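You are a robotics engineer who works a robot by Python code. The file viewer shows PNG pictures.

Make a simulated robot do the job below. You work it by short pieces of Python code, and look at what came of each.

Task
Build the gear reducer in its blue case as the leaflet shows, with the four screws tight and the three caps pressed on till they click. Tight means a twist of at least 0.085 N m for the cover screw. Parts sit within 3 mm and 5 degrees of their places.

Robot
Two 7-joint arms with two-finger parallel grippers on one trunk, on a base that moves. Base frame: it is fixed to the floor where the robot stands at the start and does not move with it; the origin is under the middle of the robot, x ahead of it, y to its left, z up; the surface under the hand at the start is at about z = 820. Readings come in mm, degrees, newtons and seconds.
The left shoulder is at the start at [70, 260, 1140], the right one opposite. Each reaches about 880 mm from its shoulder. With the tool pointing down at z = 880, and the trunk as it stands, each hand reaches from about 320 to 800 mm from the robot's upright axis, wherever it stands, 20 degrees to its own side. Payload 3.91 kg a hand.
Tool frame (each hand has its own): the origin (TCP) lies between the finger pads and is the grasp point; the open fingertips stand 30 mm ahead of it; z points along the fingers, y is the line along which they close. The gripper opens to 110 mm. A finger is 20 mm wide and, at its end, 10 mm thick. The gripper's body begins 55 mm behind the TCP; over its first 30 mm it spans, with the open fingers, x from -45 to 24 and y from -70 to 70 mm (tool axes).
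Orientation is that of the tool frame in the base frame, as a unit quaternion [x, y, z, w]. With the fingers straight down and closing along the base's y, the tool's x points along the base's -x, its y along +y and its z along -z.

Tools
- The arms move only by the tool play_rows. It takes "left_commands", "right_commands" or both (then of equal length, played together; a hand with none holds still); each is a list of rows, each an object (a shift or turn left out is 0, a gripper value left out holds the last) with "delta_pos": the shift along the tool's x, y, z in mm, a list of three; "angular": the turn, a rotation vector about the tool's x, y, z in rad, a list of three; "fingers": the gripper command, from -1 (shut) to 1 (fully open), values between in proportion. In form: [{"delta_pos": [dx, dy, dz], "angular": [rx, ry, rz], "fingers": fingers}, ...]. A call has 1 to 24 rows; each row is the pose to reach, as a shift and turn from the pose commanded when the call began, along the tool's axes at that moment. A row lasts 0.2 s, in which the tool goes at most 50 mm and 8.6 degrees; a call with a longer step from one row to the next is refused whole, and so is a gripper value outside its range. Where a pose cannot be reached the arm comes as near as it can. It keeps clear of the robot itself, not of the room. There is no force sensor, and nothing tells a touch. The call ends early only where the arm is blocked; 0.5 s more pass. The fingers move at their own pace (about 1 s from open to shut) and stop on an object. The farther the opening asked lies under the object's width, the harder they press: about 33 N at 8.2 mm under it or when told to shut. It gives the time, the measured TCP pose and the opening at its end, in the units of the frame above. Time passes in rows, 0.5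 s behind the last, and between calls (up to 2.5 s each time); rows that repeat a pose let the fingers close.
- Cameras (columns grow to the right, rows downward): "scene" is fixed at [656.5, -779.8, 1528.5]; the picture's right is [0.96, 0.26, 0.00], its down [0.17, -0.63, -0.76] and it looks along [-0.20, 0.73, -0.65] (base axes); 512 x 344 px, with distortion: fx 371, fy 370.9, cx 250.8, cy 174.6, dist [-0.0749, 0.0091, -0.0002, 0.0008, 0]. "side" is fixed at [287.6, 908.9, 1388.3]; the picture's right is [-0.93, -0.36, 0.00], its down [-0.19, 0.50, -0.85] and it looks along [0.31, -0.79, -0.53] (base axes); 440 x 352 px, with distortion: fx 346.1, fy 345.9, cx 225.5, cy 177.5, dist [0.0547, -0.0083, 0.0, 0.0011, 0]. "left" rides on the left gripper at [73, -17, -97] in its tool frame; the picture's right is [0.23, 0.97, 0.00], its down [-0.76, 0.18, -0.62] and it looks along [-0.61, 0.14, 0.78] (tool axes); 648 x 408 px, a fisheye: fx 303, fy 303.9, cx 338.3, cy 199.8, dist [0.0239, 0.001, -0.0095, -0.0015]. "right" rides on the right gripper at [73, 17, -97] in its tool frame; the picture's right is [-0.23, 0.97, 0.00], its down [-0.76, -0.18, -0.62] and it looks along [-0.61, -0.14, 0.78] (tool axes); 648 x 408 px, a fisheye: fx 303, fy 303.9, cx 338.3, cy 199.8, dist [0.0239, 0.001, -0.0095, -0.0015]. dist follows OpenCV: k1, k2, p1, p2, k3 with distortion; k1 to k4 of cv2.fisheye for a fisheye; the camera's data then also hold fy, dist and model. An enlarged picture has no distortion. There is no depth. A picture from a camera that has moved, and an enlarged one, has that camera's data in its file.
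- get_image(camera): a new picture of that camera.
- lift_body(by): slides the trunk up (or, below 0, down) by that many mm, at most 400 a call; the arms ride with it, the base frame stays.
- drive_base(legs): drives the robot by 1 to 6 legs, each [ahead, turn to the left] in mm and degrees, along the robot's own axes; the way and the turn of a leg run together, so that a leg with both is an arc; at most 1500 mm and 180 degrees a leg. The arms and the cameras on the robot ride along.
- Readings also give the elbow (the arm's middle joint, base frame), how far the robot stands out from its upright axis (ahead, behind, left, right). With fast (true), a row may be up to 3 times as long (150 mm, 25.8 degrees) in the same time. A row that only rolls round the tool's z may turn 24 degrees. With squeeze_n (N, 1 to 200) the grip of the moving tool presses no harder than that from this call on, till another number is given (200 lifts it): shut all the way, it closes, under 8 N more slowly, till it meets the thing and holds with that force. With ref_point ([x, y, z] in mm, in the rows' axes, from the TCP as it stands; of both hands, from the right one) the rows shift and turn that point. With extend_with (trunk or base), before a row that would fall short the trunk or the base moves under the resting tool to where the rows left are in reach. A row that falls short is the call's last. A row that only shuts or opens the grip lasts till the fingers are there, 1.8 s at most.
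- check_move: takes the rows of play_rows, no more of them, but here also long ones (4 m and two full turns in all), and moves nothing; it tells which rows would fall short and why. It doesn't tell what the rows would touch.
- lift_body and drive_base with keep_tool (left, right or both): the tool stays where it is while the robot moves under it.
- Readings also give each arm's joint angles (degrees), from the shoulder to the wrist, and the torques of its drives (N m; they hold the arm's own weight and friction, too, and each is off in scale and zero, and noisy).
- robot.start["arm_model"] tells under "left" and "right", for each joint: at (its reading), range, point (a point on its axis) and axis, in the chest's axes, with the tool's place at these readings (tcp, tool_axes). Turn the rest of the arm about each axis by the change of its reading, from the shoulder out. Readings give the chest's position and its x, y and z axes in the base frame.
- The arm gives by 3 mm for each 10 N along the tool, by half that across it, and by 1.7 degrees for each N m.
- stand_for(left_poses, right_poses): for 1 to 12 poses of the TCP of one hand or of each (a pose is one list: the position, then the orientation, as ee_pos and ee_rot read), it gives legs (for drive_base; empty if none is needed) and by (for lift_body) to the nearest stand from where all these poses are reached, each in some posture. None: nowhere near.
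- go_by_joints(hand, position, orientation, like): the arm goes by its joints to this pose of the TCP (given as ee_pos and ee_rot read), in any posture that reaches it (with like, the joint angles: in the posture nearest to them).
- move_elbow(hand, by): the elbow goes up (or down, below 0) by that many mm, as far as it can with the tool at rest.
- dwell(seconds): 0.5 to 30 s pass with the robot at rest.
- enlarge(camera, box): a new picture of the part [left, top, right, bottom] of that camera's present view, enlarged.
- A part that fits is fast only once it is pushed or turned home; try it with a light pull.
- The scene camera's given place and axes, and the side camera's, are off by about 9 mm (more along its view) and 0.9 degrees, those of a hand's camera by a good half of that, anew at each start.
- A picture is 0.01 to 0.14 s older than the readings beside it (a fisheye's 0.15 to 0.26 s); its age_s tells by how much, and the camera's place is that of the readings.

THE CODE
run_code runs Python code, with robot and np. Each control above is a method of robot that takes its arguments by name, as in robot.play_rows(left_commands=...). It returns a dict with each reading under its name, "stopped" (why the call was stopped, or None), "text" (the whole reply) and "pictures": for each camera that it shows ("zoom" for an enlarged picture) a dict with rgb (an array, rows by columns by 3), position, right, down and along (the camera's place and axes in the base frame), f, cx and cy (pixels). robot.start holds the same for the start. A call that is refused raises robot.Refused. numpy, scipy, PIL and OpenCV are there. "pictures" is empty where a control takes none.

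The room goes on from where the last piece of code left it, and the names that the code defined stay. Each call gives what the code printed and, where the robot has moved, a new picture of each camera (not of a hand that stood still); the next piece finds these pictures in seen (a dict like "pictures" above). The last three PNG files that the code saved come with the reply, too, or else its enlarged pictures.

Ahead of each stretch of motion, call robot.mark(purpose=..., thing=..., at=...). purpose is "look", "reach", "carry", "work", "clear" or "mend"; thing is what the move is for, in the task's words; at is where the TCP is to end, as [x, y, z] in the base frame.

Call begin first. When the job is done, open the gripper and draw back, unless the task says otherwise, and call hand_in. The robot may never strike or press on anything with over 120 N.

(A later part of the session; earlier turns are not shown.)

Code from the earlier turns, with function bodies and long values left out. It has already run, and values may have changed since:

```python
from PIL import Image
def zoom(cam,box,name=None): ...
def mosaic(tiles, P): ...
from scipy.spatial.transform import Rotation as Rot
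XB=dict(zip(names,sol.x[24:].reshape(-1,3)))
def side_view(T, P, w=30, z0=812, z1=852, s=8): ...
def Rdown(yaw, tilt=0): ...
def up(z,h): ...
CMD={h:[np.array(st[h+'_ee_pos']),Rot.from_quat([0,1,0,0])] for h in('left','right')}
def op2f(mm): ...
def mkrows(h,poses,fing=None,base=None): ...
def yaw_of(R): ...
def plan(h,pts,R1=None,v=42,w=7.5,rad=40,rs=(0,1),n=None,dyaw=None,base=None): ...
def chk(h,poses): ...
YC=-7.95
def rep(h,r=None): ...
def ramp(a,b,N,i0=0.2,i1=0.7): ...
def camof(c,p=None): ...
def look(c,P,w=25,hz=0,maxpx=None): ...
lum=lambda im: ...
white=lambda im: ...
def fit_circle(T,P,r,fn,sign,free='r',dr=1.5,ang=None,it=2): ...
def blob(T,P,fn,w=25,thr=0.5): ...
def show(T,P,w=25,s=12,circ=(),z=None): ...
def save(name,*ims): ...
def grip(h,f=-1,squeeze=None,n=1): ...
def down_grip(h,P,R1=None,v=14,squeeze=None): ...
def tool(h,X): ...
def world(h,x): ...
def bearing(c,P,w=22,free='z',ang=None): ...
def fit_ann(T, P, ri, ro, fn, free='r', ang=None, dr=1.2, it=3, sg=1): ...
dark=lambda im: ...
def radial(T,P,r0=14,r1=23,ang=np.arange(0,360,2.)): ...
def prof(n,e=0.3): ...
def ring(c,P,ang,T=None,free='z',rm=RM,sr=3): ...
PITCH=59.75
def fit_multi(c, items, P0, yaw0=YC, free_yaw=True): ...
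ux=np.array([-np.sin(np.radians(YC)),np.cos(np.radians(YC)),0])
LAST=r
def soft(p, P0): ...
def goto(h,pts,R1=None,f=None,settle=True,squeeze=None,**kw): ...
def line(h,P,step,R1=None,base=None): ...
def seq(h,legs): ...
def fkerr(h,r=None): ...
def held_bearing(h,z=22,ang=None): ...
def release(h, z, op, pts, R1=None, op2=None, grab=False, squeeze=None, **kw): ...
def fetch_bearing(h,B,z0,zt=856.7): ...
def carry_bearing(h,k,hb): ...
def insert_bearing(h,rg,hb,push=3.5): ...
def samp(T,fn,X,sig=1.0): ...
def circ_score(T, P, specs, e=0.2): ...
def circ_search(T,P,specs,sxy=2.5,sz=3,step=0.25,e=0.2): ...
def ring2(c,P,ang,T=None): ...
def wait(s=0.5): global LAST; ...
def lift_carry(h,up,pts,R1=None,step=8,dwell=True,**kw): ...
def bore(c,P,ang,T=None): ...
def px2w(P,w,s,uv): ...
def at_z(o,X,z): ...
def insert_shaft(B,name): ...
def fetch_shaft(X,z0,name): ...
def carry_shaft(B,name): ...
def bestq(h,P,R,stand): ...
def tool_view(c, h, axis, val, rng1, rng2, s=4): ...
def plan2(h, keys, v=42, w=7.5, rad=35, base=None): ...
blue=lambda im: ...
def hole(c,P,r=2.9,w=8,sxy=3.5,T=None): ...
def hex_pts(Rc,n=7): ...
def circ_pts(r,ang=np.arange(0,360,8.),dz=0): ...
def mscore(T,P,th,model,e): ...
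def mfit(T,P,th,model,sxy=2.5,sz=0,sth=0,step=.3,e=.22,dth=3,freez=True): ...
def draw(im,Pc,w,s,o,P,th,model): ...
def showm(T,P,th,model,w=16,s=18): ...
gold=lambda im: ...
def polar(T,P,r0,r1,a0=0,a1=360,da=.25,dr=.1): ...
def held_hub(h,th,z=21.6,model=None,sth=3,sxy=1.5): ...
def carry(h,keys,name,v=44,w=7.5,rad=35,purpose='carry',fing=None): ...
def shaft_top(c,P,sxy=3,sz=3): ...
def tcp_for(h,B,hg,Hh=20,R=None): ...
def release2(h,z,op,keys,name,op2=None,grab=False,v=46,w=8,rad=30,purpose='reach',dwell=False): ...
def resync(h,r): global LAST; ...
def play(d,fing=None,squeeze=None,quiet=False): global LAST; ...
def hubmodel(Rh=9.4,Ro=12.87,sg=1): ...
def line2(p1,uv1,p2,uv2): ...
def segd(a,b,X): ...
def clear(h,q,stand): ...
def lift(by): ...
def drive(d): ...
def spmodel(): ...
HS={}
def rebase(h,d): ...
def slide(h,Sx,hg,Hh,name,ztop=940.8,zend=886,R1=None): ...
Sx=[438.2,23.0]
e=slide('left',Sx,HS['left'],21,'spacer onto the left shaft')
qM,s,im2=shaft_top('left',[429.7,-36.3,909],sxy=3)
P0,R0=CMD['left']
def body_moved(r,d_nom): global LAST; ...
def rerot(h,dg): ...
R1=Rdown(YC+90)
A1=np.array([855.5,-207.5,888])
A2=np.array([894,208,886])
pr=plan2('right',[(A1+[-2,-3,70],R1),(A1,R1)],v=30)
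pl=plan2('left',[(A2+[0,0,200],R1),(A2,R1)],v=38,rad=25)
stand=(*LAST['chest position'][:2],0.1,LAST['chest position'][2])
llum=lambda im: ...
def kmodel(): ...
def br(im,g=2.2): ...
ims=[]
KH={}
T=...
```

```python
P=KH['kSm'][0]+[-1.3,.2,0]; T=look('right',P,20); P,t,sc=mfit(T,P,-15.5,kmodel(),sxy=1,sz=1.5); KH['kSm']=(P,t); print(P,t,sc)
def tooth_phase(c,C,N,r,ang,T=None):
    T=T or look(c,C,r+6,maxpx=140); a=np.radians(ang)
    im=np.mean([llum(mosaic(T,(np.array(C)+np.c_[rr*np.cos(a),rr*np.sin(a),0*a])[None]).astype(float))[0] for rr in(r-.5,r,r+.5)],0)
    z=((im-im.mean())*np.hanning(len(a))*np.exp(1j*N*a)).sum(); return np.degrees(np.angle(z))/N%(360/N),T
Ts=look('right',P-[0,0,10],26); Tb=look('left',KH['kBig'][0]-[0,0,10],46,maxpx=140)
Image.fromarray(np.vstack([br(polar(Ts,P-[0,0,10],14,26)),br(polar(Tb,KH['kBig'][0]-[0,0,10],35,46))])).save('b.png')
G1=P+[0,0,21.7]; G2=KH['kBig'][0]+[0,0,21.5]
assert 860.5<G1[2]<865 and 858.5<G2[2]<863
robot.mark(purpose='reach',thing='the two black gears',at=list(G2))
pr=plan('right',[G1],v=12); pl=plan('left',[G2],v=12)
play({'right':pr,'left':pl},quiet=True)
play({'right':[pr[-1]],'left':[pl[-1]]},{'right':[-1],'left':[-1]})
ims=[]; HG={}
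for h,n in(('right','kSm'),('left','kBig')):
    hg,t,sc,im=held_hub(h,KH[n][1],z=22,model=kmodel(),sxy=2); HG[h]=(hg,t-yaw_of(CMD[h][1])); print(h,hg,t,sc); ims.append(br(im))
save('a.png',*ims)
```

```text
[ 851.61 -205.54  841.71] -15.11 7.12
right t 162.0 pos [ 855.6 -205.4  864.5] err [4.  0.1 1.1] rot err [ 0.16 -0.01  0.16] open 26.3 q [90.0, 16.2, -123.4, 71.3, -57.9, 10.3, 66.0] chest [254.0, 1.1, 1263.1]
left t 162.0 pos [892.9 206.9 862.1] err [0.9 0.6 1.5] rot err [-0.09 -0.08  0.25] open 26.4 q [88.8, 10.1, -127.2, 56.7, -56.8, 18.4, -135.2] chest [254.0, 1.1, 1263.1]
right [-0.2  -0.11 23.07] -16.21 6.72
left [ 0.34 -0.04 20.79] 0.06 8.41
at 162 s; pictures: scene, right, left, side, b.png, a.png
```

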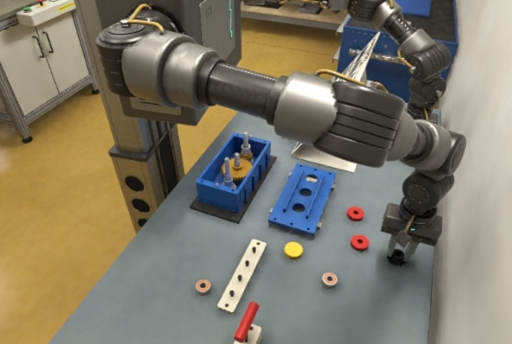

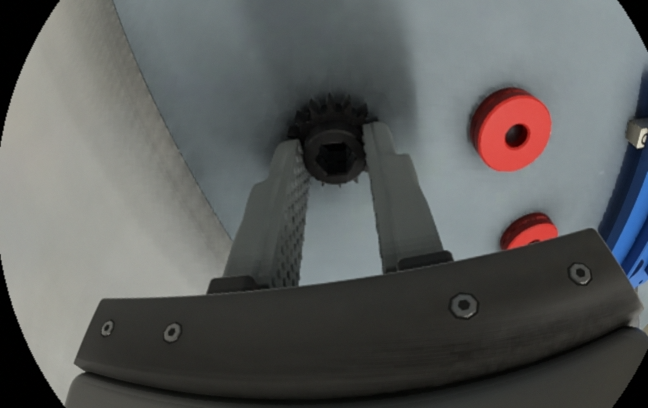

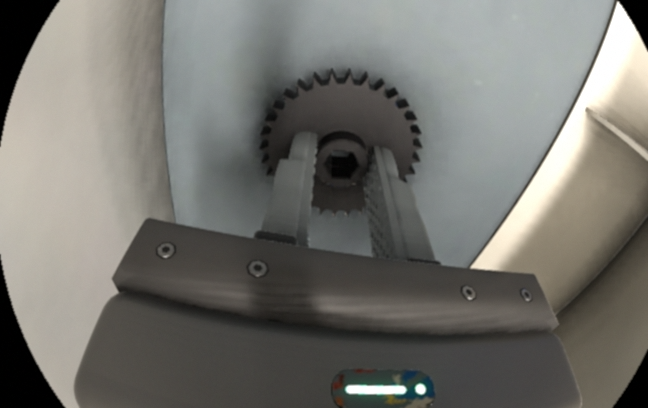

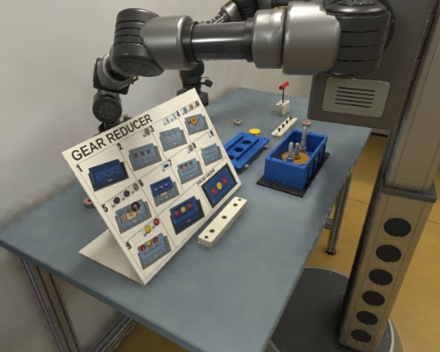

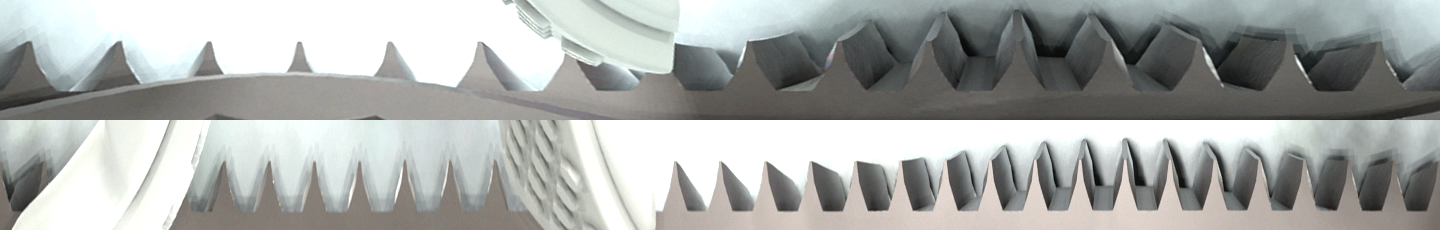

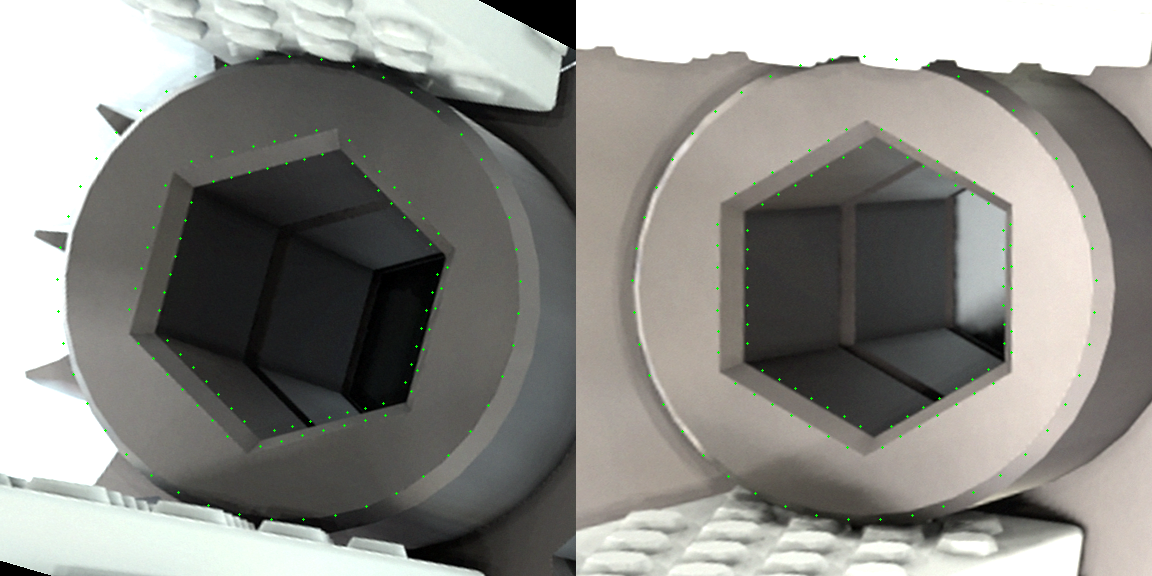

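```python
HG['right']=(np.array([-.3,-.1,23.5]),-15.2-82.05); HG['left']=(np.array([.3,0,21.0]),0-82.05)
Pl=CMD['left'][0]; Pr=CMD['right'][0]; R2=Rdown(59.2)
pl=plan2('left',[([Pl[0],Pl[1],1140],R1),([Pl[0]-30,Pl[1],1175],R1)],v=36,rad=25); pr=plan2('right',[([Pr[0]-5,Pr[1],940],R1),([725,-190,1030],Rdown(70))],v=28)
print(len(pl),len(pr),chk('left',pl),chk('right',pr))
robot.mark(purpose='carry',thing='the two black gears to the case',at=[429,-37.3,965])
play({'left':pl,'right':pr}); drive(-250)
tg=tcp_for('right',[429,-37.3,911.7+8],HG['right'][0],22,R=R2)
carry('right',[([tg[0]+8,tg[1]-15,1010],R2),(tg,R2)],'small black gear to the middle shaft',v=30,rad=20)
qR,s,im2=shaft_top('right',[420.5,-96.5,940.8],sxy=5); print('R top',qR,s,qR+ux*PITCH,world('right',HG['right'][0]))
Pm=np.array([429,-37.3,911.7])
save('a.png',im2,*[side_view(look(c,Pm-[0,0,60],25,hz=110,maxpx=70),Pm,w=25,z0=850,z1=960,s=6) for c in('scene','side')],br(look('right',Pm-[0,0,50],25,hz=60)[0]['rgb'],1.3))
```

```text
14 12 every row is in reach every row is in reach
left t 166.0 pos [ 863.9  205.  1176.5] err [ 1.9 -1.3  1.5] rot err [-0.09 -0.08  0.25] open 26.4 q [124.9, 13.0, -127.3, 74.2, -72.6, 40.0, -131.8] chest [253.9, 1.2, 1260.6]
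right t 166.0 pos [ 728.5 -190.4 1028.9] err [ 3.5 -0.4 -1.1] rot err [ 0.13 -0.19  0.37] open 26.3 q [111.2, 26.7, -115.0, 115.9, -68.1, 10.3, 106.8] chest [253.9, 1.2, 1260.6]
left by chest [ 609.52  204.37 1175.1 ] read [ 610.4  204.9 1178.3] -> [ 610.09  204.72 1175.  ] turn -0.1
right by chest [ 471.76 -191.65 1030.1 ] read [ 474.1 -192.1 1030. ] -> [ 473.28 -191.94 1030.  ] turn -0.1
[1.7, 0.7, 0.0] None
right t 171.7 pos [431.3 -36.9 967.5] err [2.5 0.6 2.3] rot err [ 0.33 -0.34  0.45] open 26.3 q [101.0, 3.6, -111.0, 110.5, -67.0, 3.0, 136.0] chest [2.4, 0.9, 1260.9]
R top [418.51 -97.83 939.96] 6.3 [426.78 -38.65 939.96] [429.  -37.3 941.7]
at 172 s; pictures: scene, right, left, side, a.png
```

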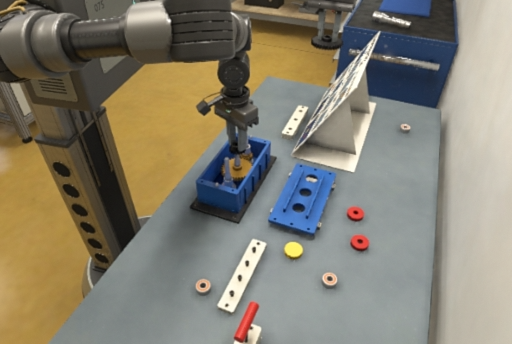

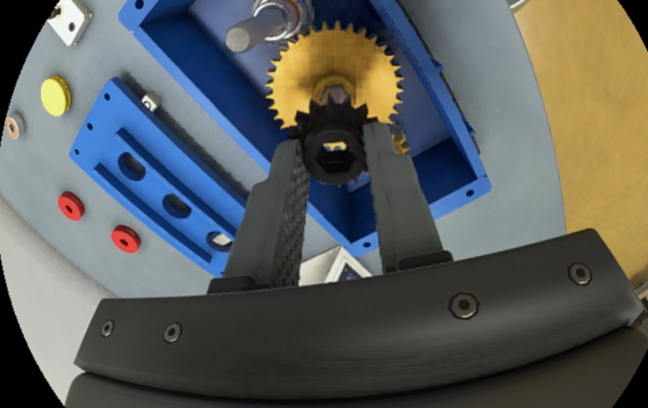

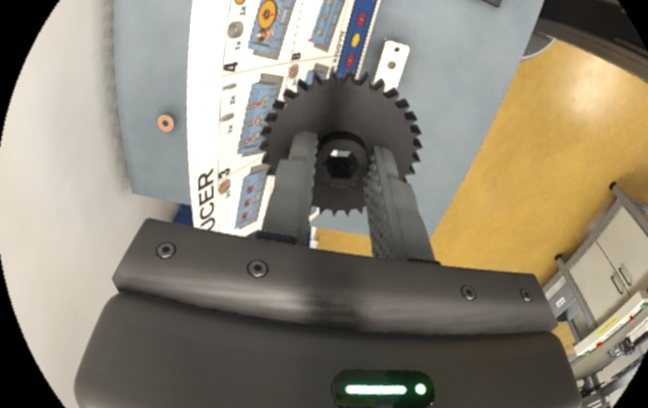

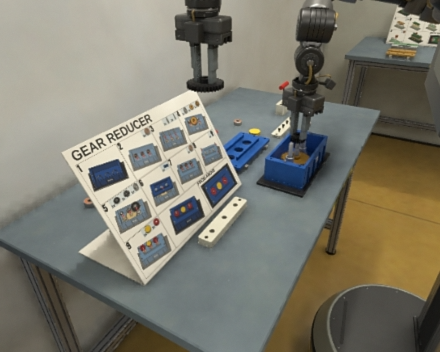

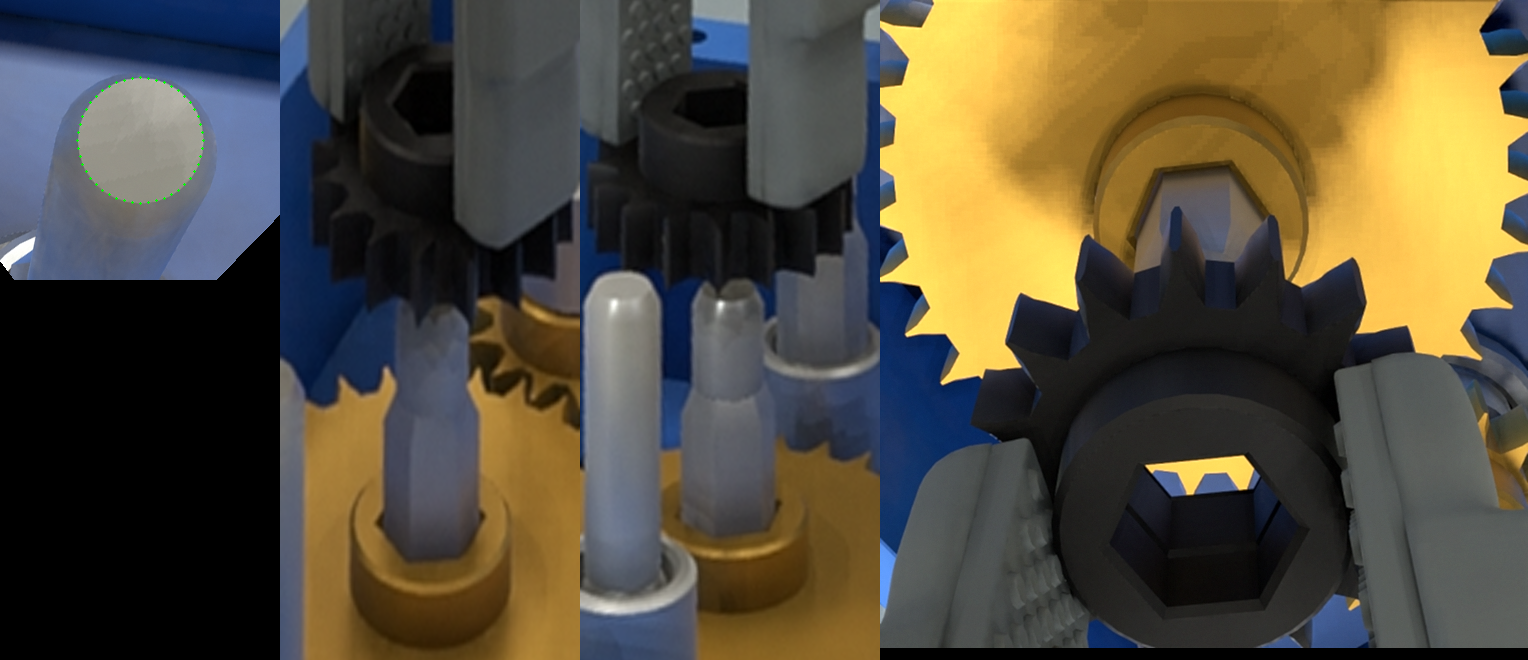

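```python
Pg=np.array([427,-38.4,871.5]); T=look('right',Pg,18); hx=hex_pts(9.4); sel=hx[1]@np.array([-.5,-.86,0])>-.2; selw=None
m=[(*circ_pts(12.87,np.arange(-215,-20,4.)),lum,0,1)]
q,_,sc=mfit(T,Pg,0,m,sxy=2,freez=False); print(q,sc); save('a.png',showm(T,q,0,m))
Sx=[(q[0]+426.9+427.4)/3,(q[1]-38.6)/2]; print(Sx)
assert np.linalg.norm(np.array(Sx)-[427,-38.4])<1
e=slide('right',Sx,HG['right'][0],22,'small black gear onto the middle shaft',ztop=910.5,R1=Rdown(58.9))
```

```text
[427.87 -39.43 871.5 ] 3.17
[np.float64(427.3916216466558), np.float64(-39.01292805226514)]
right t 174.1 pos [428.9 -39.2 931.4] err [ 1.7  0.  -0.1] rot err [ 0.33 -0.34  0.75] open 26.3 q [98.0, 3.1, -114.2, 109.3, -64.7, -0.4, 134.9] chest [2.8, 0.2, 1258.2]
[0.7  0.31 1.08]
at 174 s; pictures: scene, right, side, a.png
```

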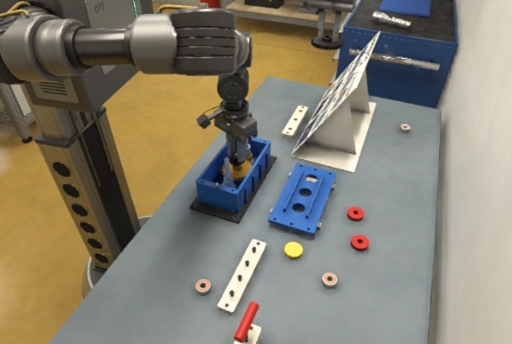

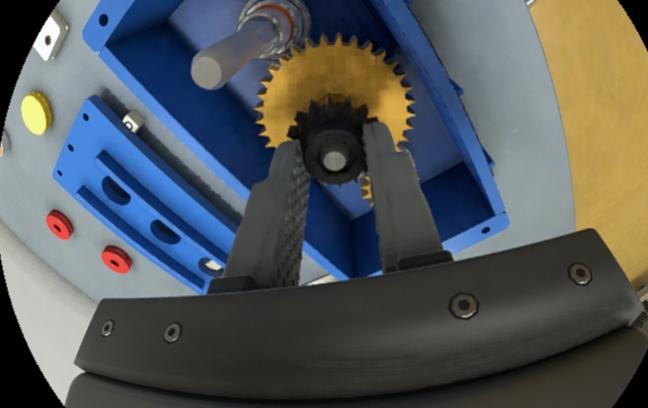

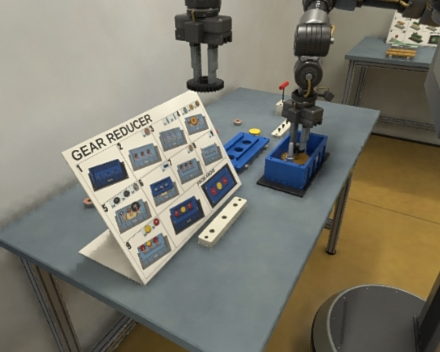

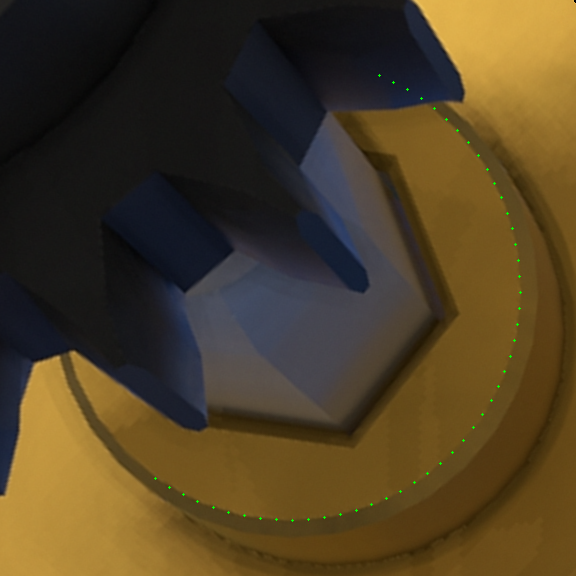

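```python
f=lambda z:tcp_for('right',Sx+[z],HG['right'][0],22)
play({'right':seq('right',[(f(869.5),4)])}); wait(); print(fkerr('right'))
Ph=world('right',HG['right'][0]); qM,s,im2=shaft_top('right',Ph+[0,0,16.5],sxy=2); print('M top',qM,s,'hub top below M top',qM[2]-Ph[2])
Pm=np.array([420.5,-96.5,885]); 
save('a.png',im2,*[side_view(look(c,Pm-[0,0,25],16,hz=50),Pm,w=14,z0=860,z1=905,s=14) for c in('scene','side')],show(look('right',[419,-98,872],18,hz=20),np.array([419,-98,872.]),w=18,s=16))
for c in('scene','side'): print(c,np.degrees(np.arctan2(*(camof(c)['position']-Pm)[1::-1])))
```

```text
right t 175.4 pos [428.3 -39.5 920.4] err [ 1.1 -0.3  5.4] rot err [ 0.28 -0.5   0.75] open 26.3 q [96.5, 2.9, -115.0, 108.2, -64.3, -1.8, 134.1] chest [1.7, 0.4, 1258.2]
[0.59 0.83 5.63]
M top [426.69 -39.4  907.41] 4.93 hub top below M top 15.911101182564721
scene -70.02685895079422
side 97.41317148774235
at 176 s; pictures: scene, right, side, a.png
```

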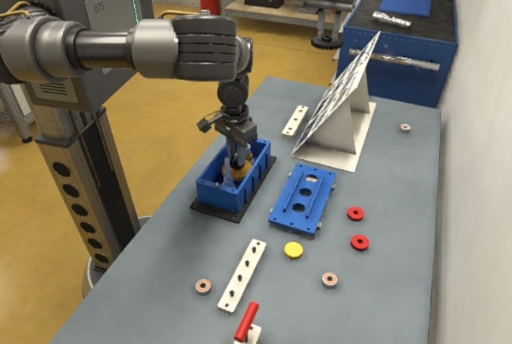

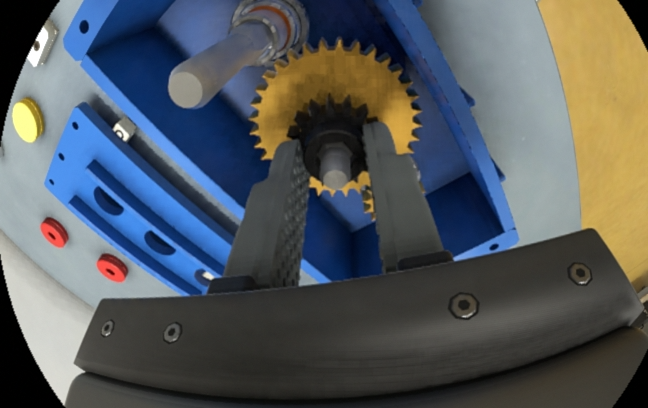

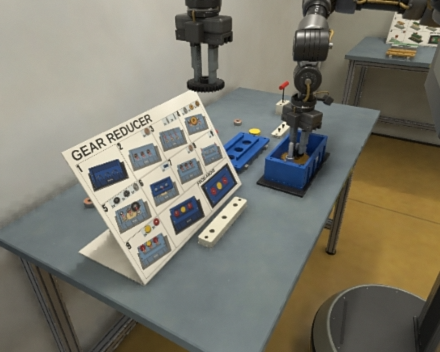

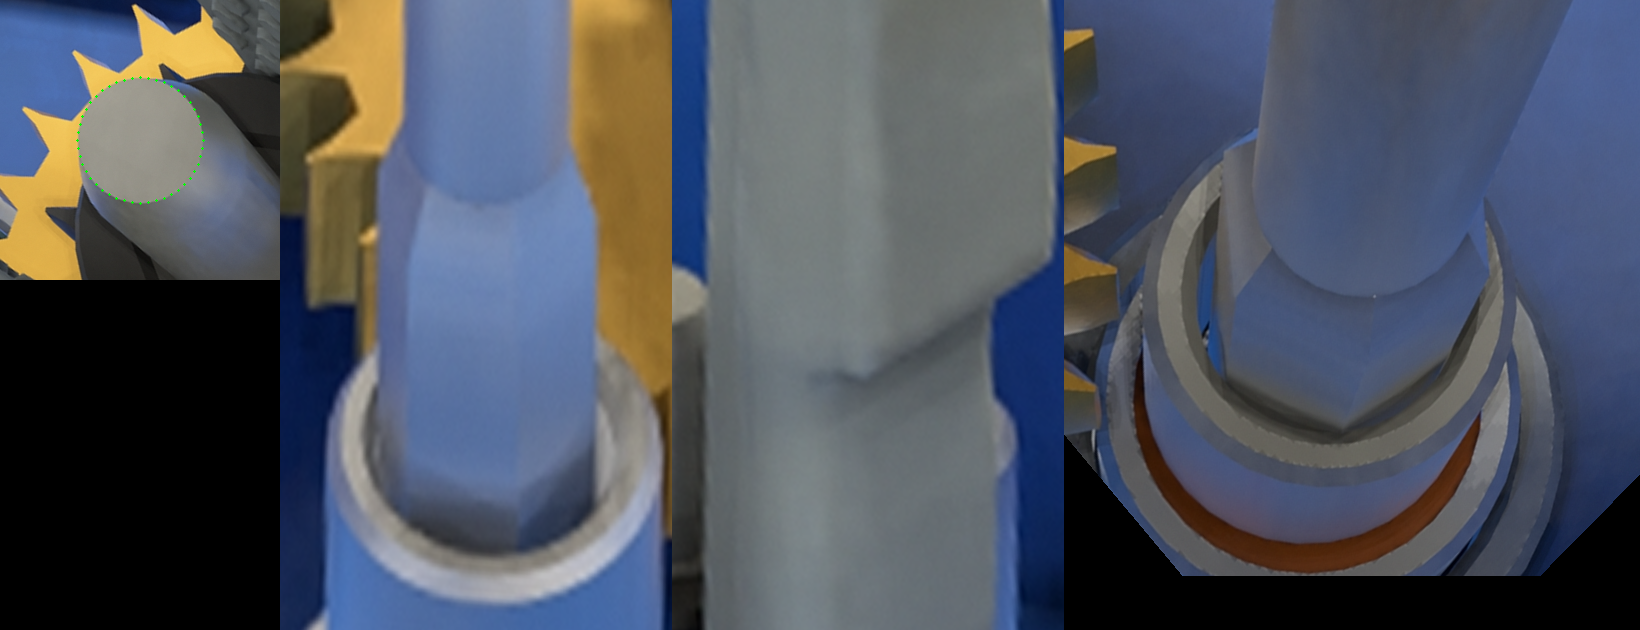

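```python
P0,R0=CMD['right']; Pn=P0+[0,0,4.3]
pr=[(Pn,R0)]*2+plan2('right',[([P0[0],P0[1],1000],R0),([640,-215,1000],R1)],base=(Pn,R0),rad=28)
R3=Rdown(87.6); tg=tcp_for('left',[420.5,-96.5,940.8+8],HG['left'][0],20,R=R3)
robot.mark(purpose='carry',thing='big black gear to the right shaft (right hand draws back)',at=list(tg))
pl=[tuple(CMD['left'])]*8+plan2('left',[(tg+[20,45,55],R3),(tg,R3)],v=40)
print(len(pr),len(pl),chk('right',pr)); assert len(pl)<=24
r=robot.check_move(left_commands=mkrows('left',pl),right_commands=mkrows('right',pr+[pr[-1]]*(len(pl)-len(pr)))); print(r['text'])
assert r['text'].startswith('every')
play({'right':pr,'left':pl},{'right':[None,op2f(38)]},quiet=True); wait(); rep('left'); rep('right')
hF,T1=hole('left',XB['csFR'],3.05,w=9,sxy=5); hN,T2=hole('left',XB['csNR'],3.05,w=9,sxy=5); print(hF,hN,np.linalg.norm(hF[0]-hN[0]),(hF[0]+hN[0])/2+ux*57.9,world('left',HG['left'][0]))
Pm=np.array([420.4,-96.5,940.6])
save('a.png',*[br(side_view(look(c,Pm-[0,0,70],50,hz=115,maxpx=70),Pm,w=50,z0=860,z1=985,s=5),1.3) for c in('scene','side')])
```

```text
15 23 every row is in reach
every row is in reach
left t 181.6 pos [424.6 -99.1 992.1] err [ 4.1 -2.9  2.3] rot err [ 0.24 -0.09 -0.03] open 26.4 q [104.5, -16.6, -109.4, 89.9, -66.6, 13.9, -75.4] chest [2.3, -0.1, 1259.1]
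right t 181.6 pos [ 641.5 -212.8 1000.5] err [1.5 2.2 0.5] rot err [ 0.16 -0.01  0.57] open 37.9 q [104.8, 14.2, -126.0, 68.3, -64.3, 25.0, 62.8] chest [2.3, -0.1, 1259.1]
(array([ 450.37, -157.22,  897.63]), np.float64(3.049422530139716), 0.0014174133493534136, 120) (array([ 367.66, -145.77,  897.64]), np.float64(3.0512791779206894), 0.0004922585702566984, 120) 83.50666956169064 [417.02 -94.15 897.64] [420.5 -96.5 968.8]
at 182 s; pictures: scene, right, left, side, a.png
```

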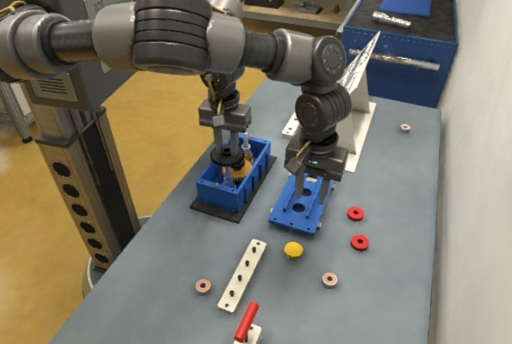

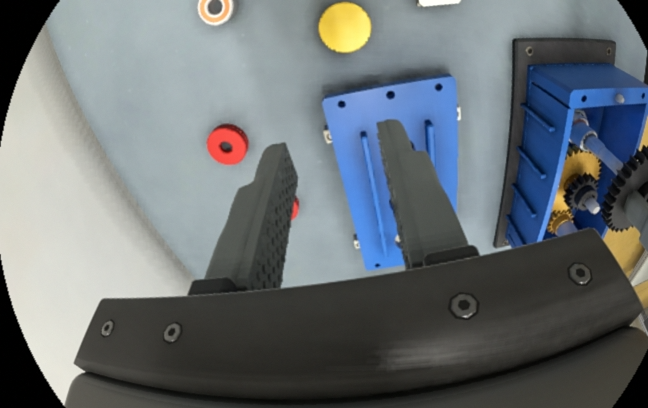

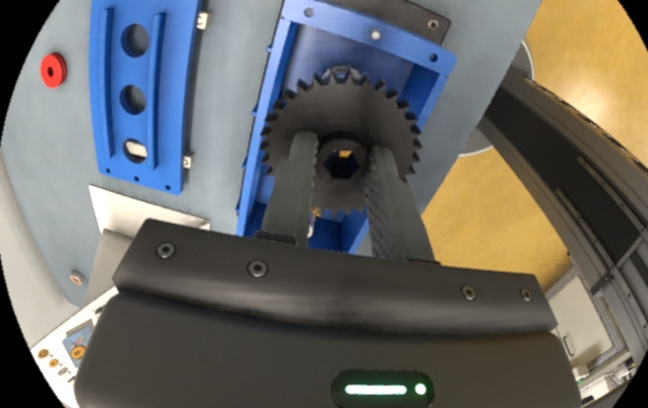

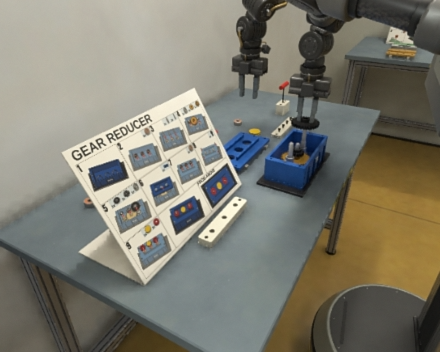

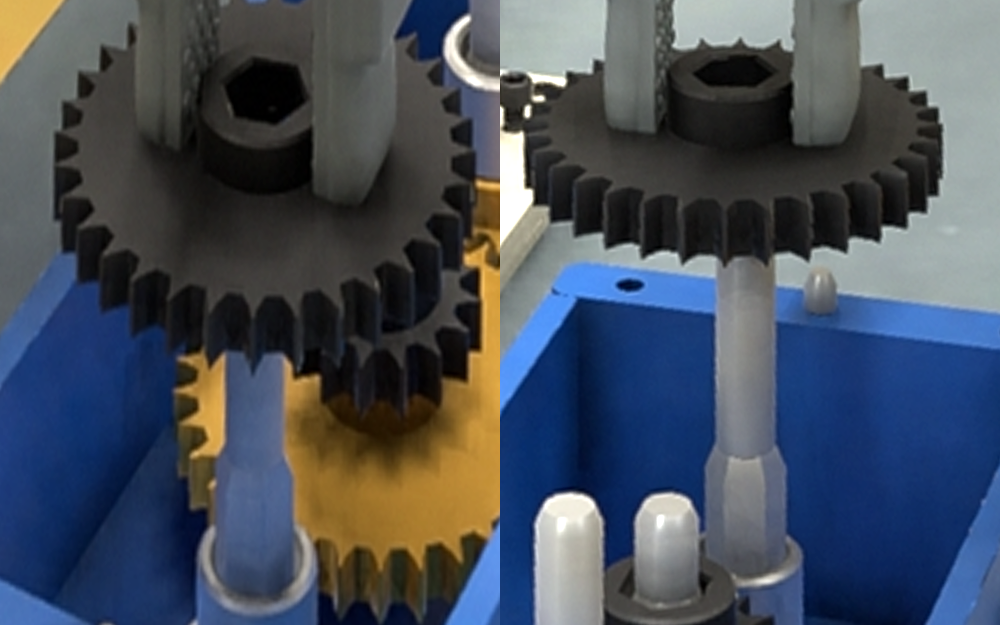

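```python
rebase('left',[3,-2.3,1.8]); Sx=[420.5,-96.5]; hg=HG['left'][0]
f=lambda z,R=None:tcp_for('left',Sx+[z],hg,20,R=R)
robot.mark(purpose='work',thing='big black gear onto the right shaft',at=list(f(874)))
R4=Rdown(83.3)
p=seq('left',[(f(946),4),(f(936),3.4),(f(899),9),(f(889),3.4),(f(886,R4),3,R4)])
play({'left':p}); e=fkerr('left'); print(e)
if (e[2]+LAST['left_ee_pos'][2]-CMD['left'][0][2])/2<2.2:
    play({'left':seq('left',[(f(879),3.5)])}); e=fkerr('left'); print(e)
    if (e[2]+LAST['left_ee_pos'][2]-CMD['left'][0][2])/2<2.5:
        play({'left':seq('left',[(f(872),3.5)])}); wait(); print(fkerr('left'))
C=np.array([426,-57,884.]); save('a.png',*[br(show(look(c,C,40,maxpx=70),C,w=40,s=7),1.6) for c in('scene','side')])
```

```text
left t 185.0 pos [419.6 -94.9 929.8] err [-0.9  1.3  2.8] rot err [ 0.31 -0.18  0.38] open 26.4 q [98.2, -18.2, -115.9, 88.0, -62.2, 8.7, -79.8] chest [2.4, 0.9, 1263.2]
[-0.4   1.88  2.42]
at 185 s; pictures: scene, left, side, a.png
```

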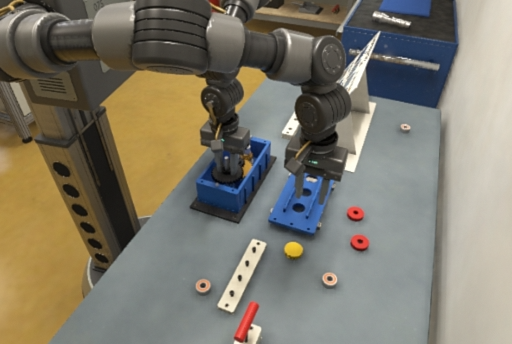

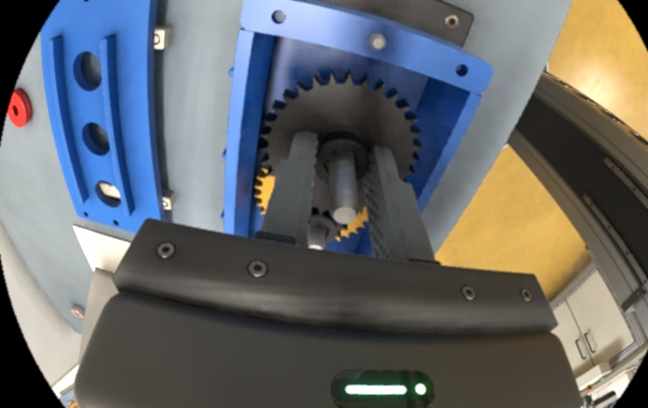

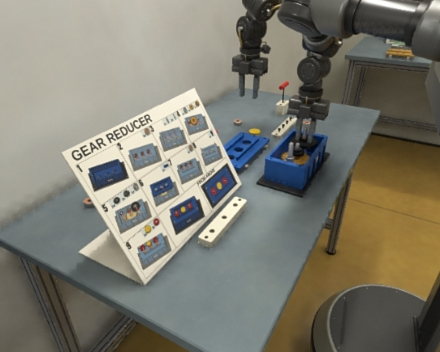

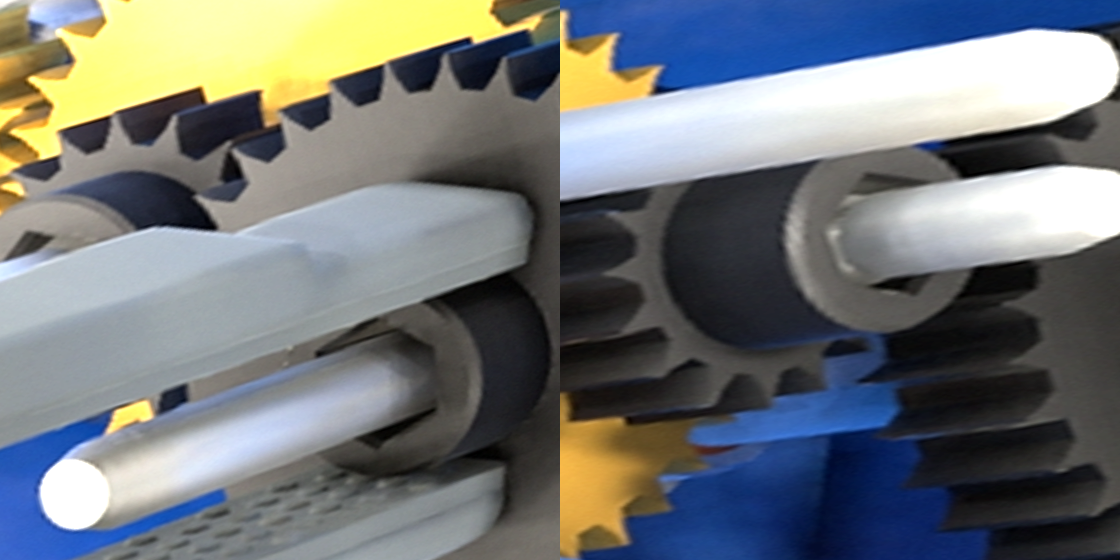

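```python
Ph=world('left',hg); qR,s,im2=shaft_top('left',Ph+[0,0,32],sxy=2,sz=5); print('R top',qR,s,'hub top below R top',qR[2]-Ph[2],Ph)
qM,s,im3=shaft_top('left',[429,-37.3,909.5],sxy=3,sz=4); print('M top',qM,s)
C=Ph-[0,0,10]+ux*42; T=look('left',C,30,hz=-12)
save('a.png',im2,im3,br(show(T,C,w=30,s=10),1.8))
Cp=np.array([qM[0],qM[1],qM[2]-26]); T2=look('left',Cp,30)
Image.fromarray(np.vstack([br(polar(T2,Cp,14,26)),br(polar(look('left',Ph-[0,0,10],46,maxpx=140),Ph-[0,0,10],35,46))])).save('b.png')
```

```text
R top [ 421.72 -100.26  944.08] 3.25 hub top below R top 38.08323538381592 [420.5 -96.5 906. ]
M top [429.5  -39.62 909.9 ] 3.42
at 185 s; pictures: a.png, b.png
```

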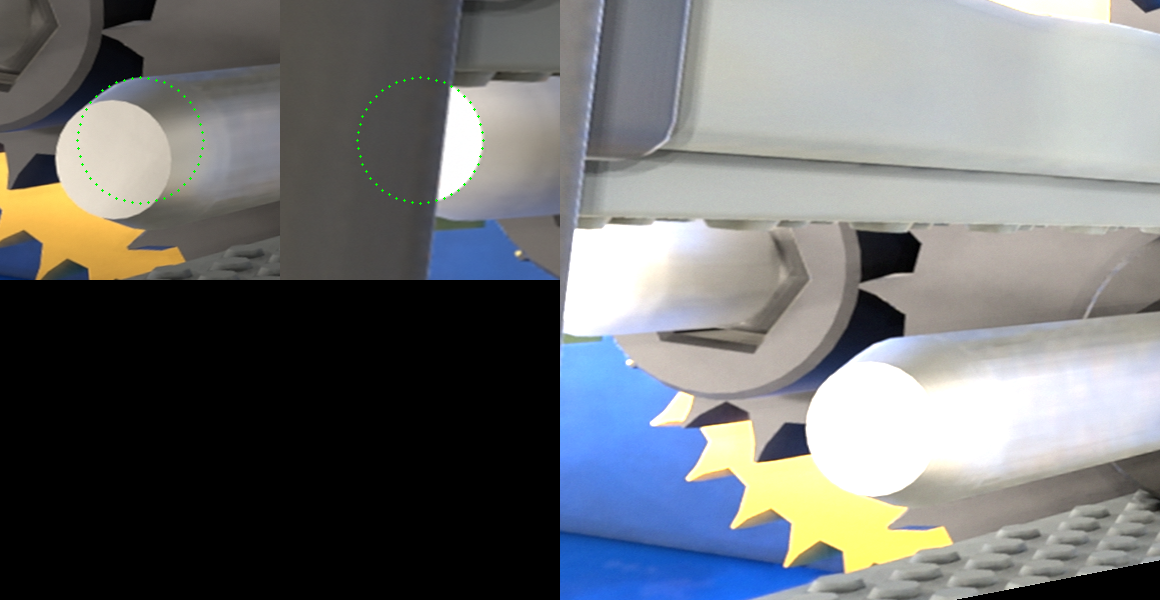

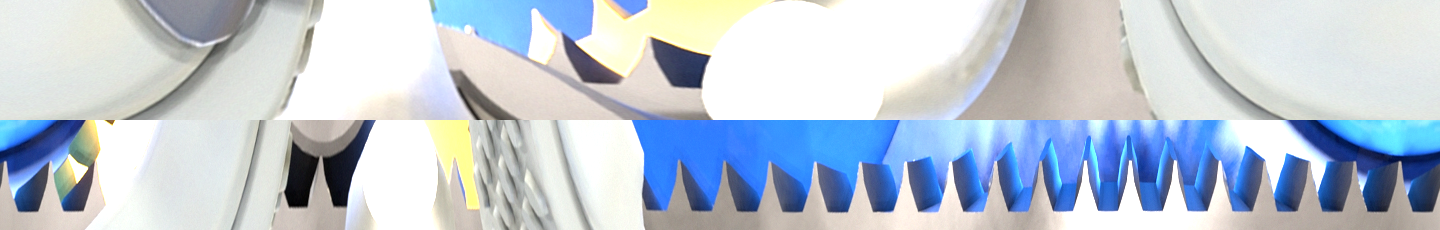

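```python
play({'left':seq('left',[(f(879),3.5)])}); e=fkerr('left'); print(e)
if (e[2]+LAST['left_ee_pos'][2]-CMD['left'][0][2])/2<4:
    play({'left':seq('left',[(f(871),4)])}); wait(); print(fkerr('left'))
    Ph=world('left',hg); hF,T1=hole('left',XB['csFR']-[0,0,4],3.05,w=9,sxy=5); hN,T2=hole('left',XB['csNR']-[0,0,4],3.05,w=9,sxy=5); d=np.linalg.norm(hF[0]-hN[0]); oz=T1[0]['position'][2]
    zc=oz-(oz-hF[0][2])*84.0/d; print('case top',zc,'hub top',Ph[2])
C=np.array([426,-57,884.]); save('a.png',*[br(show(look(c,C,40,maxpx=70),C,w=40,s=7),1.6) for c in('scene','side')])
```

```text
left t 185.9 pos [420.4 -98.4 925.5] err [-0.1 -2.2  5.5] rot err [ 0.55 -0.28  0.13] open 26.6 q [97.9, -18.7, -116.3, 87.3, -62.2, 8.6, -80.2] chest [1.5, -0.8, 1263.5]
[-0.33 -1.2   6.94]
at 186 s; pictures: scene, side, a.png
```

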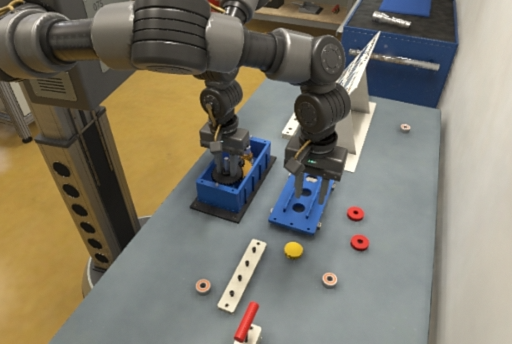

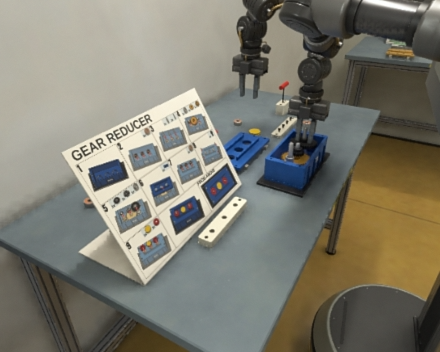

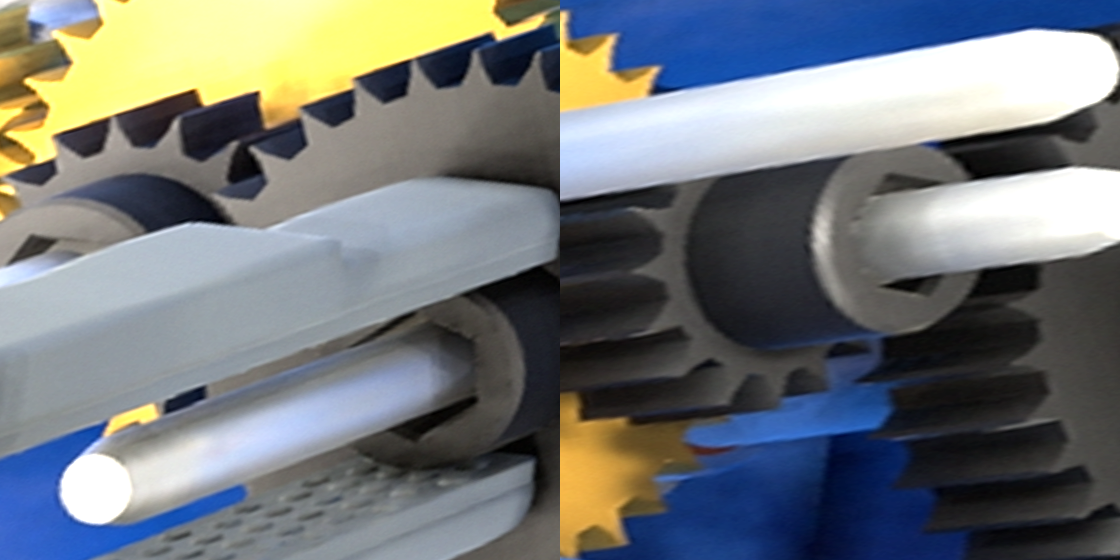

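```python
robot.mark(purpose='work',thing='mesh the big black gear',at=list(f(874)))
def zerr(h): return (fkerr(h)[2]+LAST[h+'_ee_pos'][2]-CMD[h][0][2])/2
def tw(z,ps): R=Rdown(ps); return (f(z,R),R)
play({'left':[tw(882,83.3),tw(882,82),tw(881.5,80.8),tw(881,80.3)]}); print(zerr('left'))
C=np.array([426,-57,884.]); save('a.png',*[br(show(look(c,C,40,maxpx=70),C,w=40,s=7),1.6) for c in('scene','side')])
```

```text
left t 186.8 pos [419.3 -96.9 924.8] err [-1.3 -0.7  2.8] rot err [ 0.31 -0.19  0.78] open 26.2 q [98.0, -18.4, -116.5, 87.8, -61.5, 8.7, -82.5] chest [1.5, -0.9, 1263.4]
3.5790297789778265
at 187 s; pictures: scene, side, a.png
```

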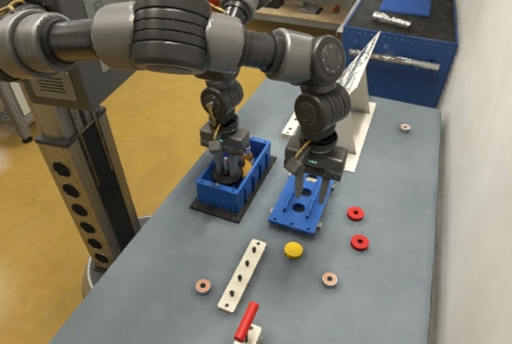

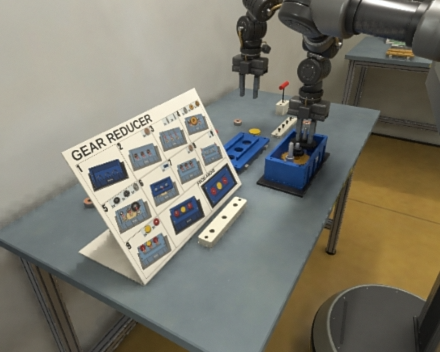

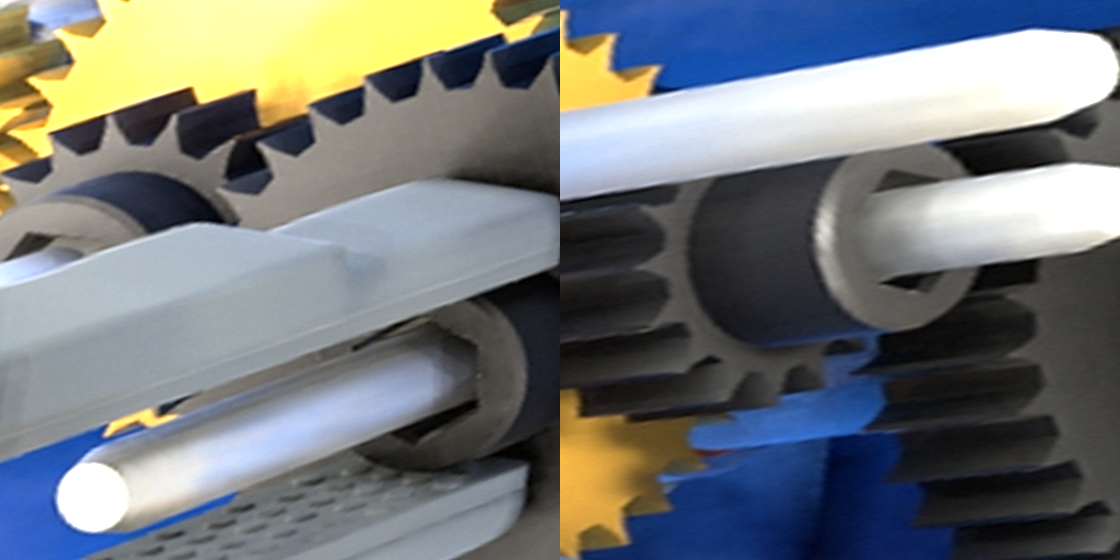

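```python
def case_top(h,z0):
    a=XB['csFR'].copy(); b=XB['csNR'].copy(); a[2]=b[2]=z0
    hF,T1=hole(h,a,3.05,w=9,sxy=5); hN,T2=hole(h,b,3.05,w=9,sxy=5); d=np.linalg.norm(hF[0]-hN[0]); o=T1[0]['position']
    k=84.0/d; m=o+((hF[0]+hN[0])/2-o)*k; return m,hF[2],hN[2]
m,*r_=case_top('left',894); Ph=world('left',hg); print('case end',m,r_,'R seat',m+ux*57.9,'gear hub top',Ph,'above case top',Ph[2]-m[2])
g=robot.get_image(camera='left')
save('a.png',br(zoom('left',[280,175,390,260])['rgb'],1.7),br(zoom('right',[560,150,648,235])['rgb'],1.7))
save('b.png',br(up(zoom('scene',[205,145,265,190]),690),1.6),br(up(zoom('side',[275,135,320,175]),690),1.6))
```

```text
case end [ 412.38 -153.34  894.15] [0.001858894532747124, 0.0012081987287781981] R seat [420.39 -95.99 894.15] gear hub top [420.5 -96.5 901. ] above case top 6.850726343404062
at 187 s; pictures: a.png, b.png
```

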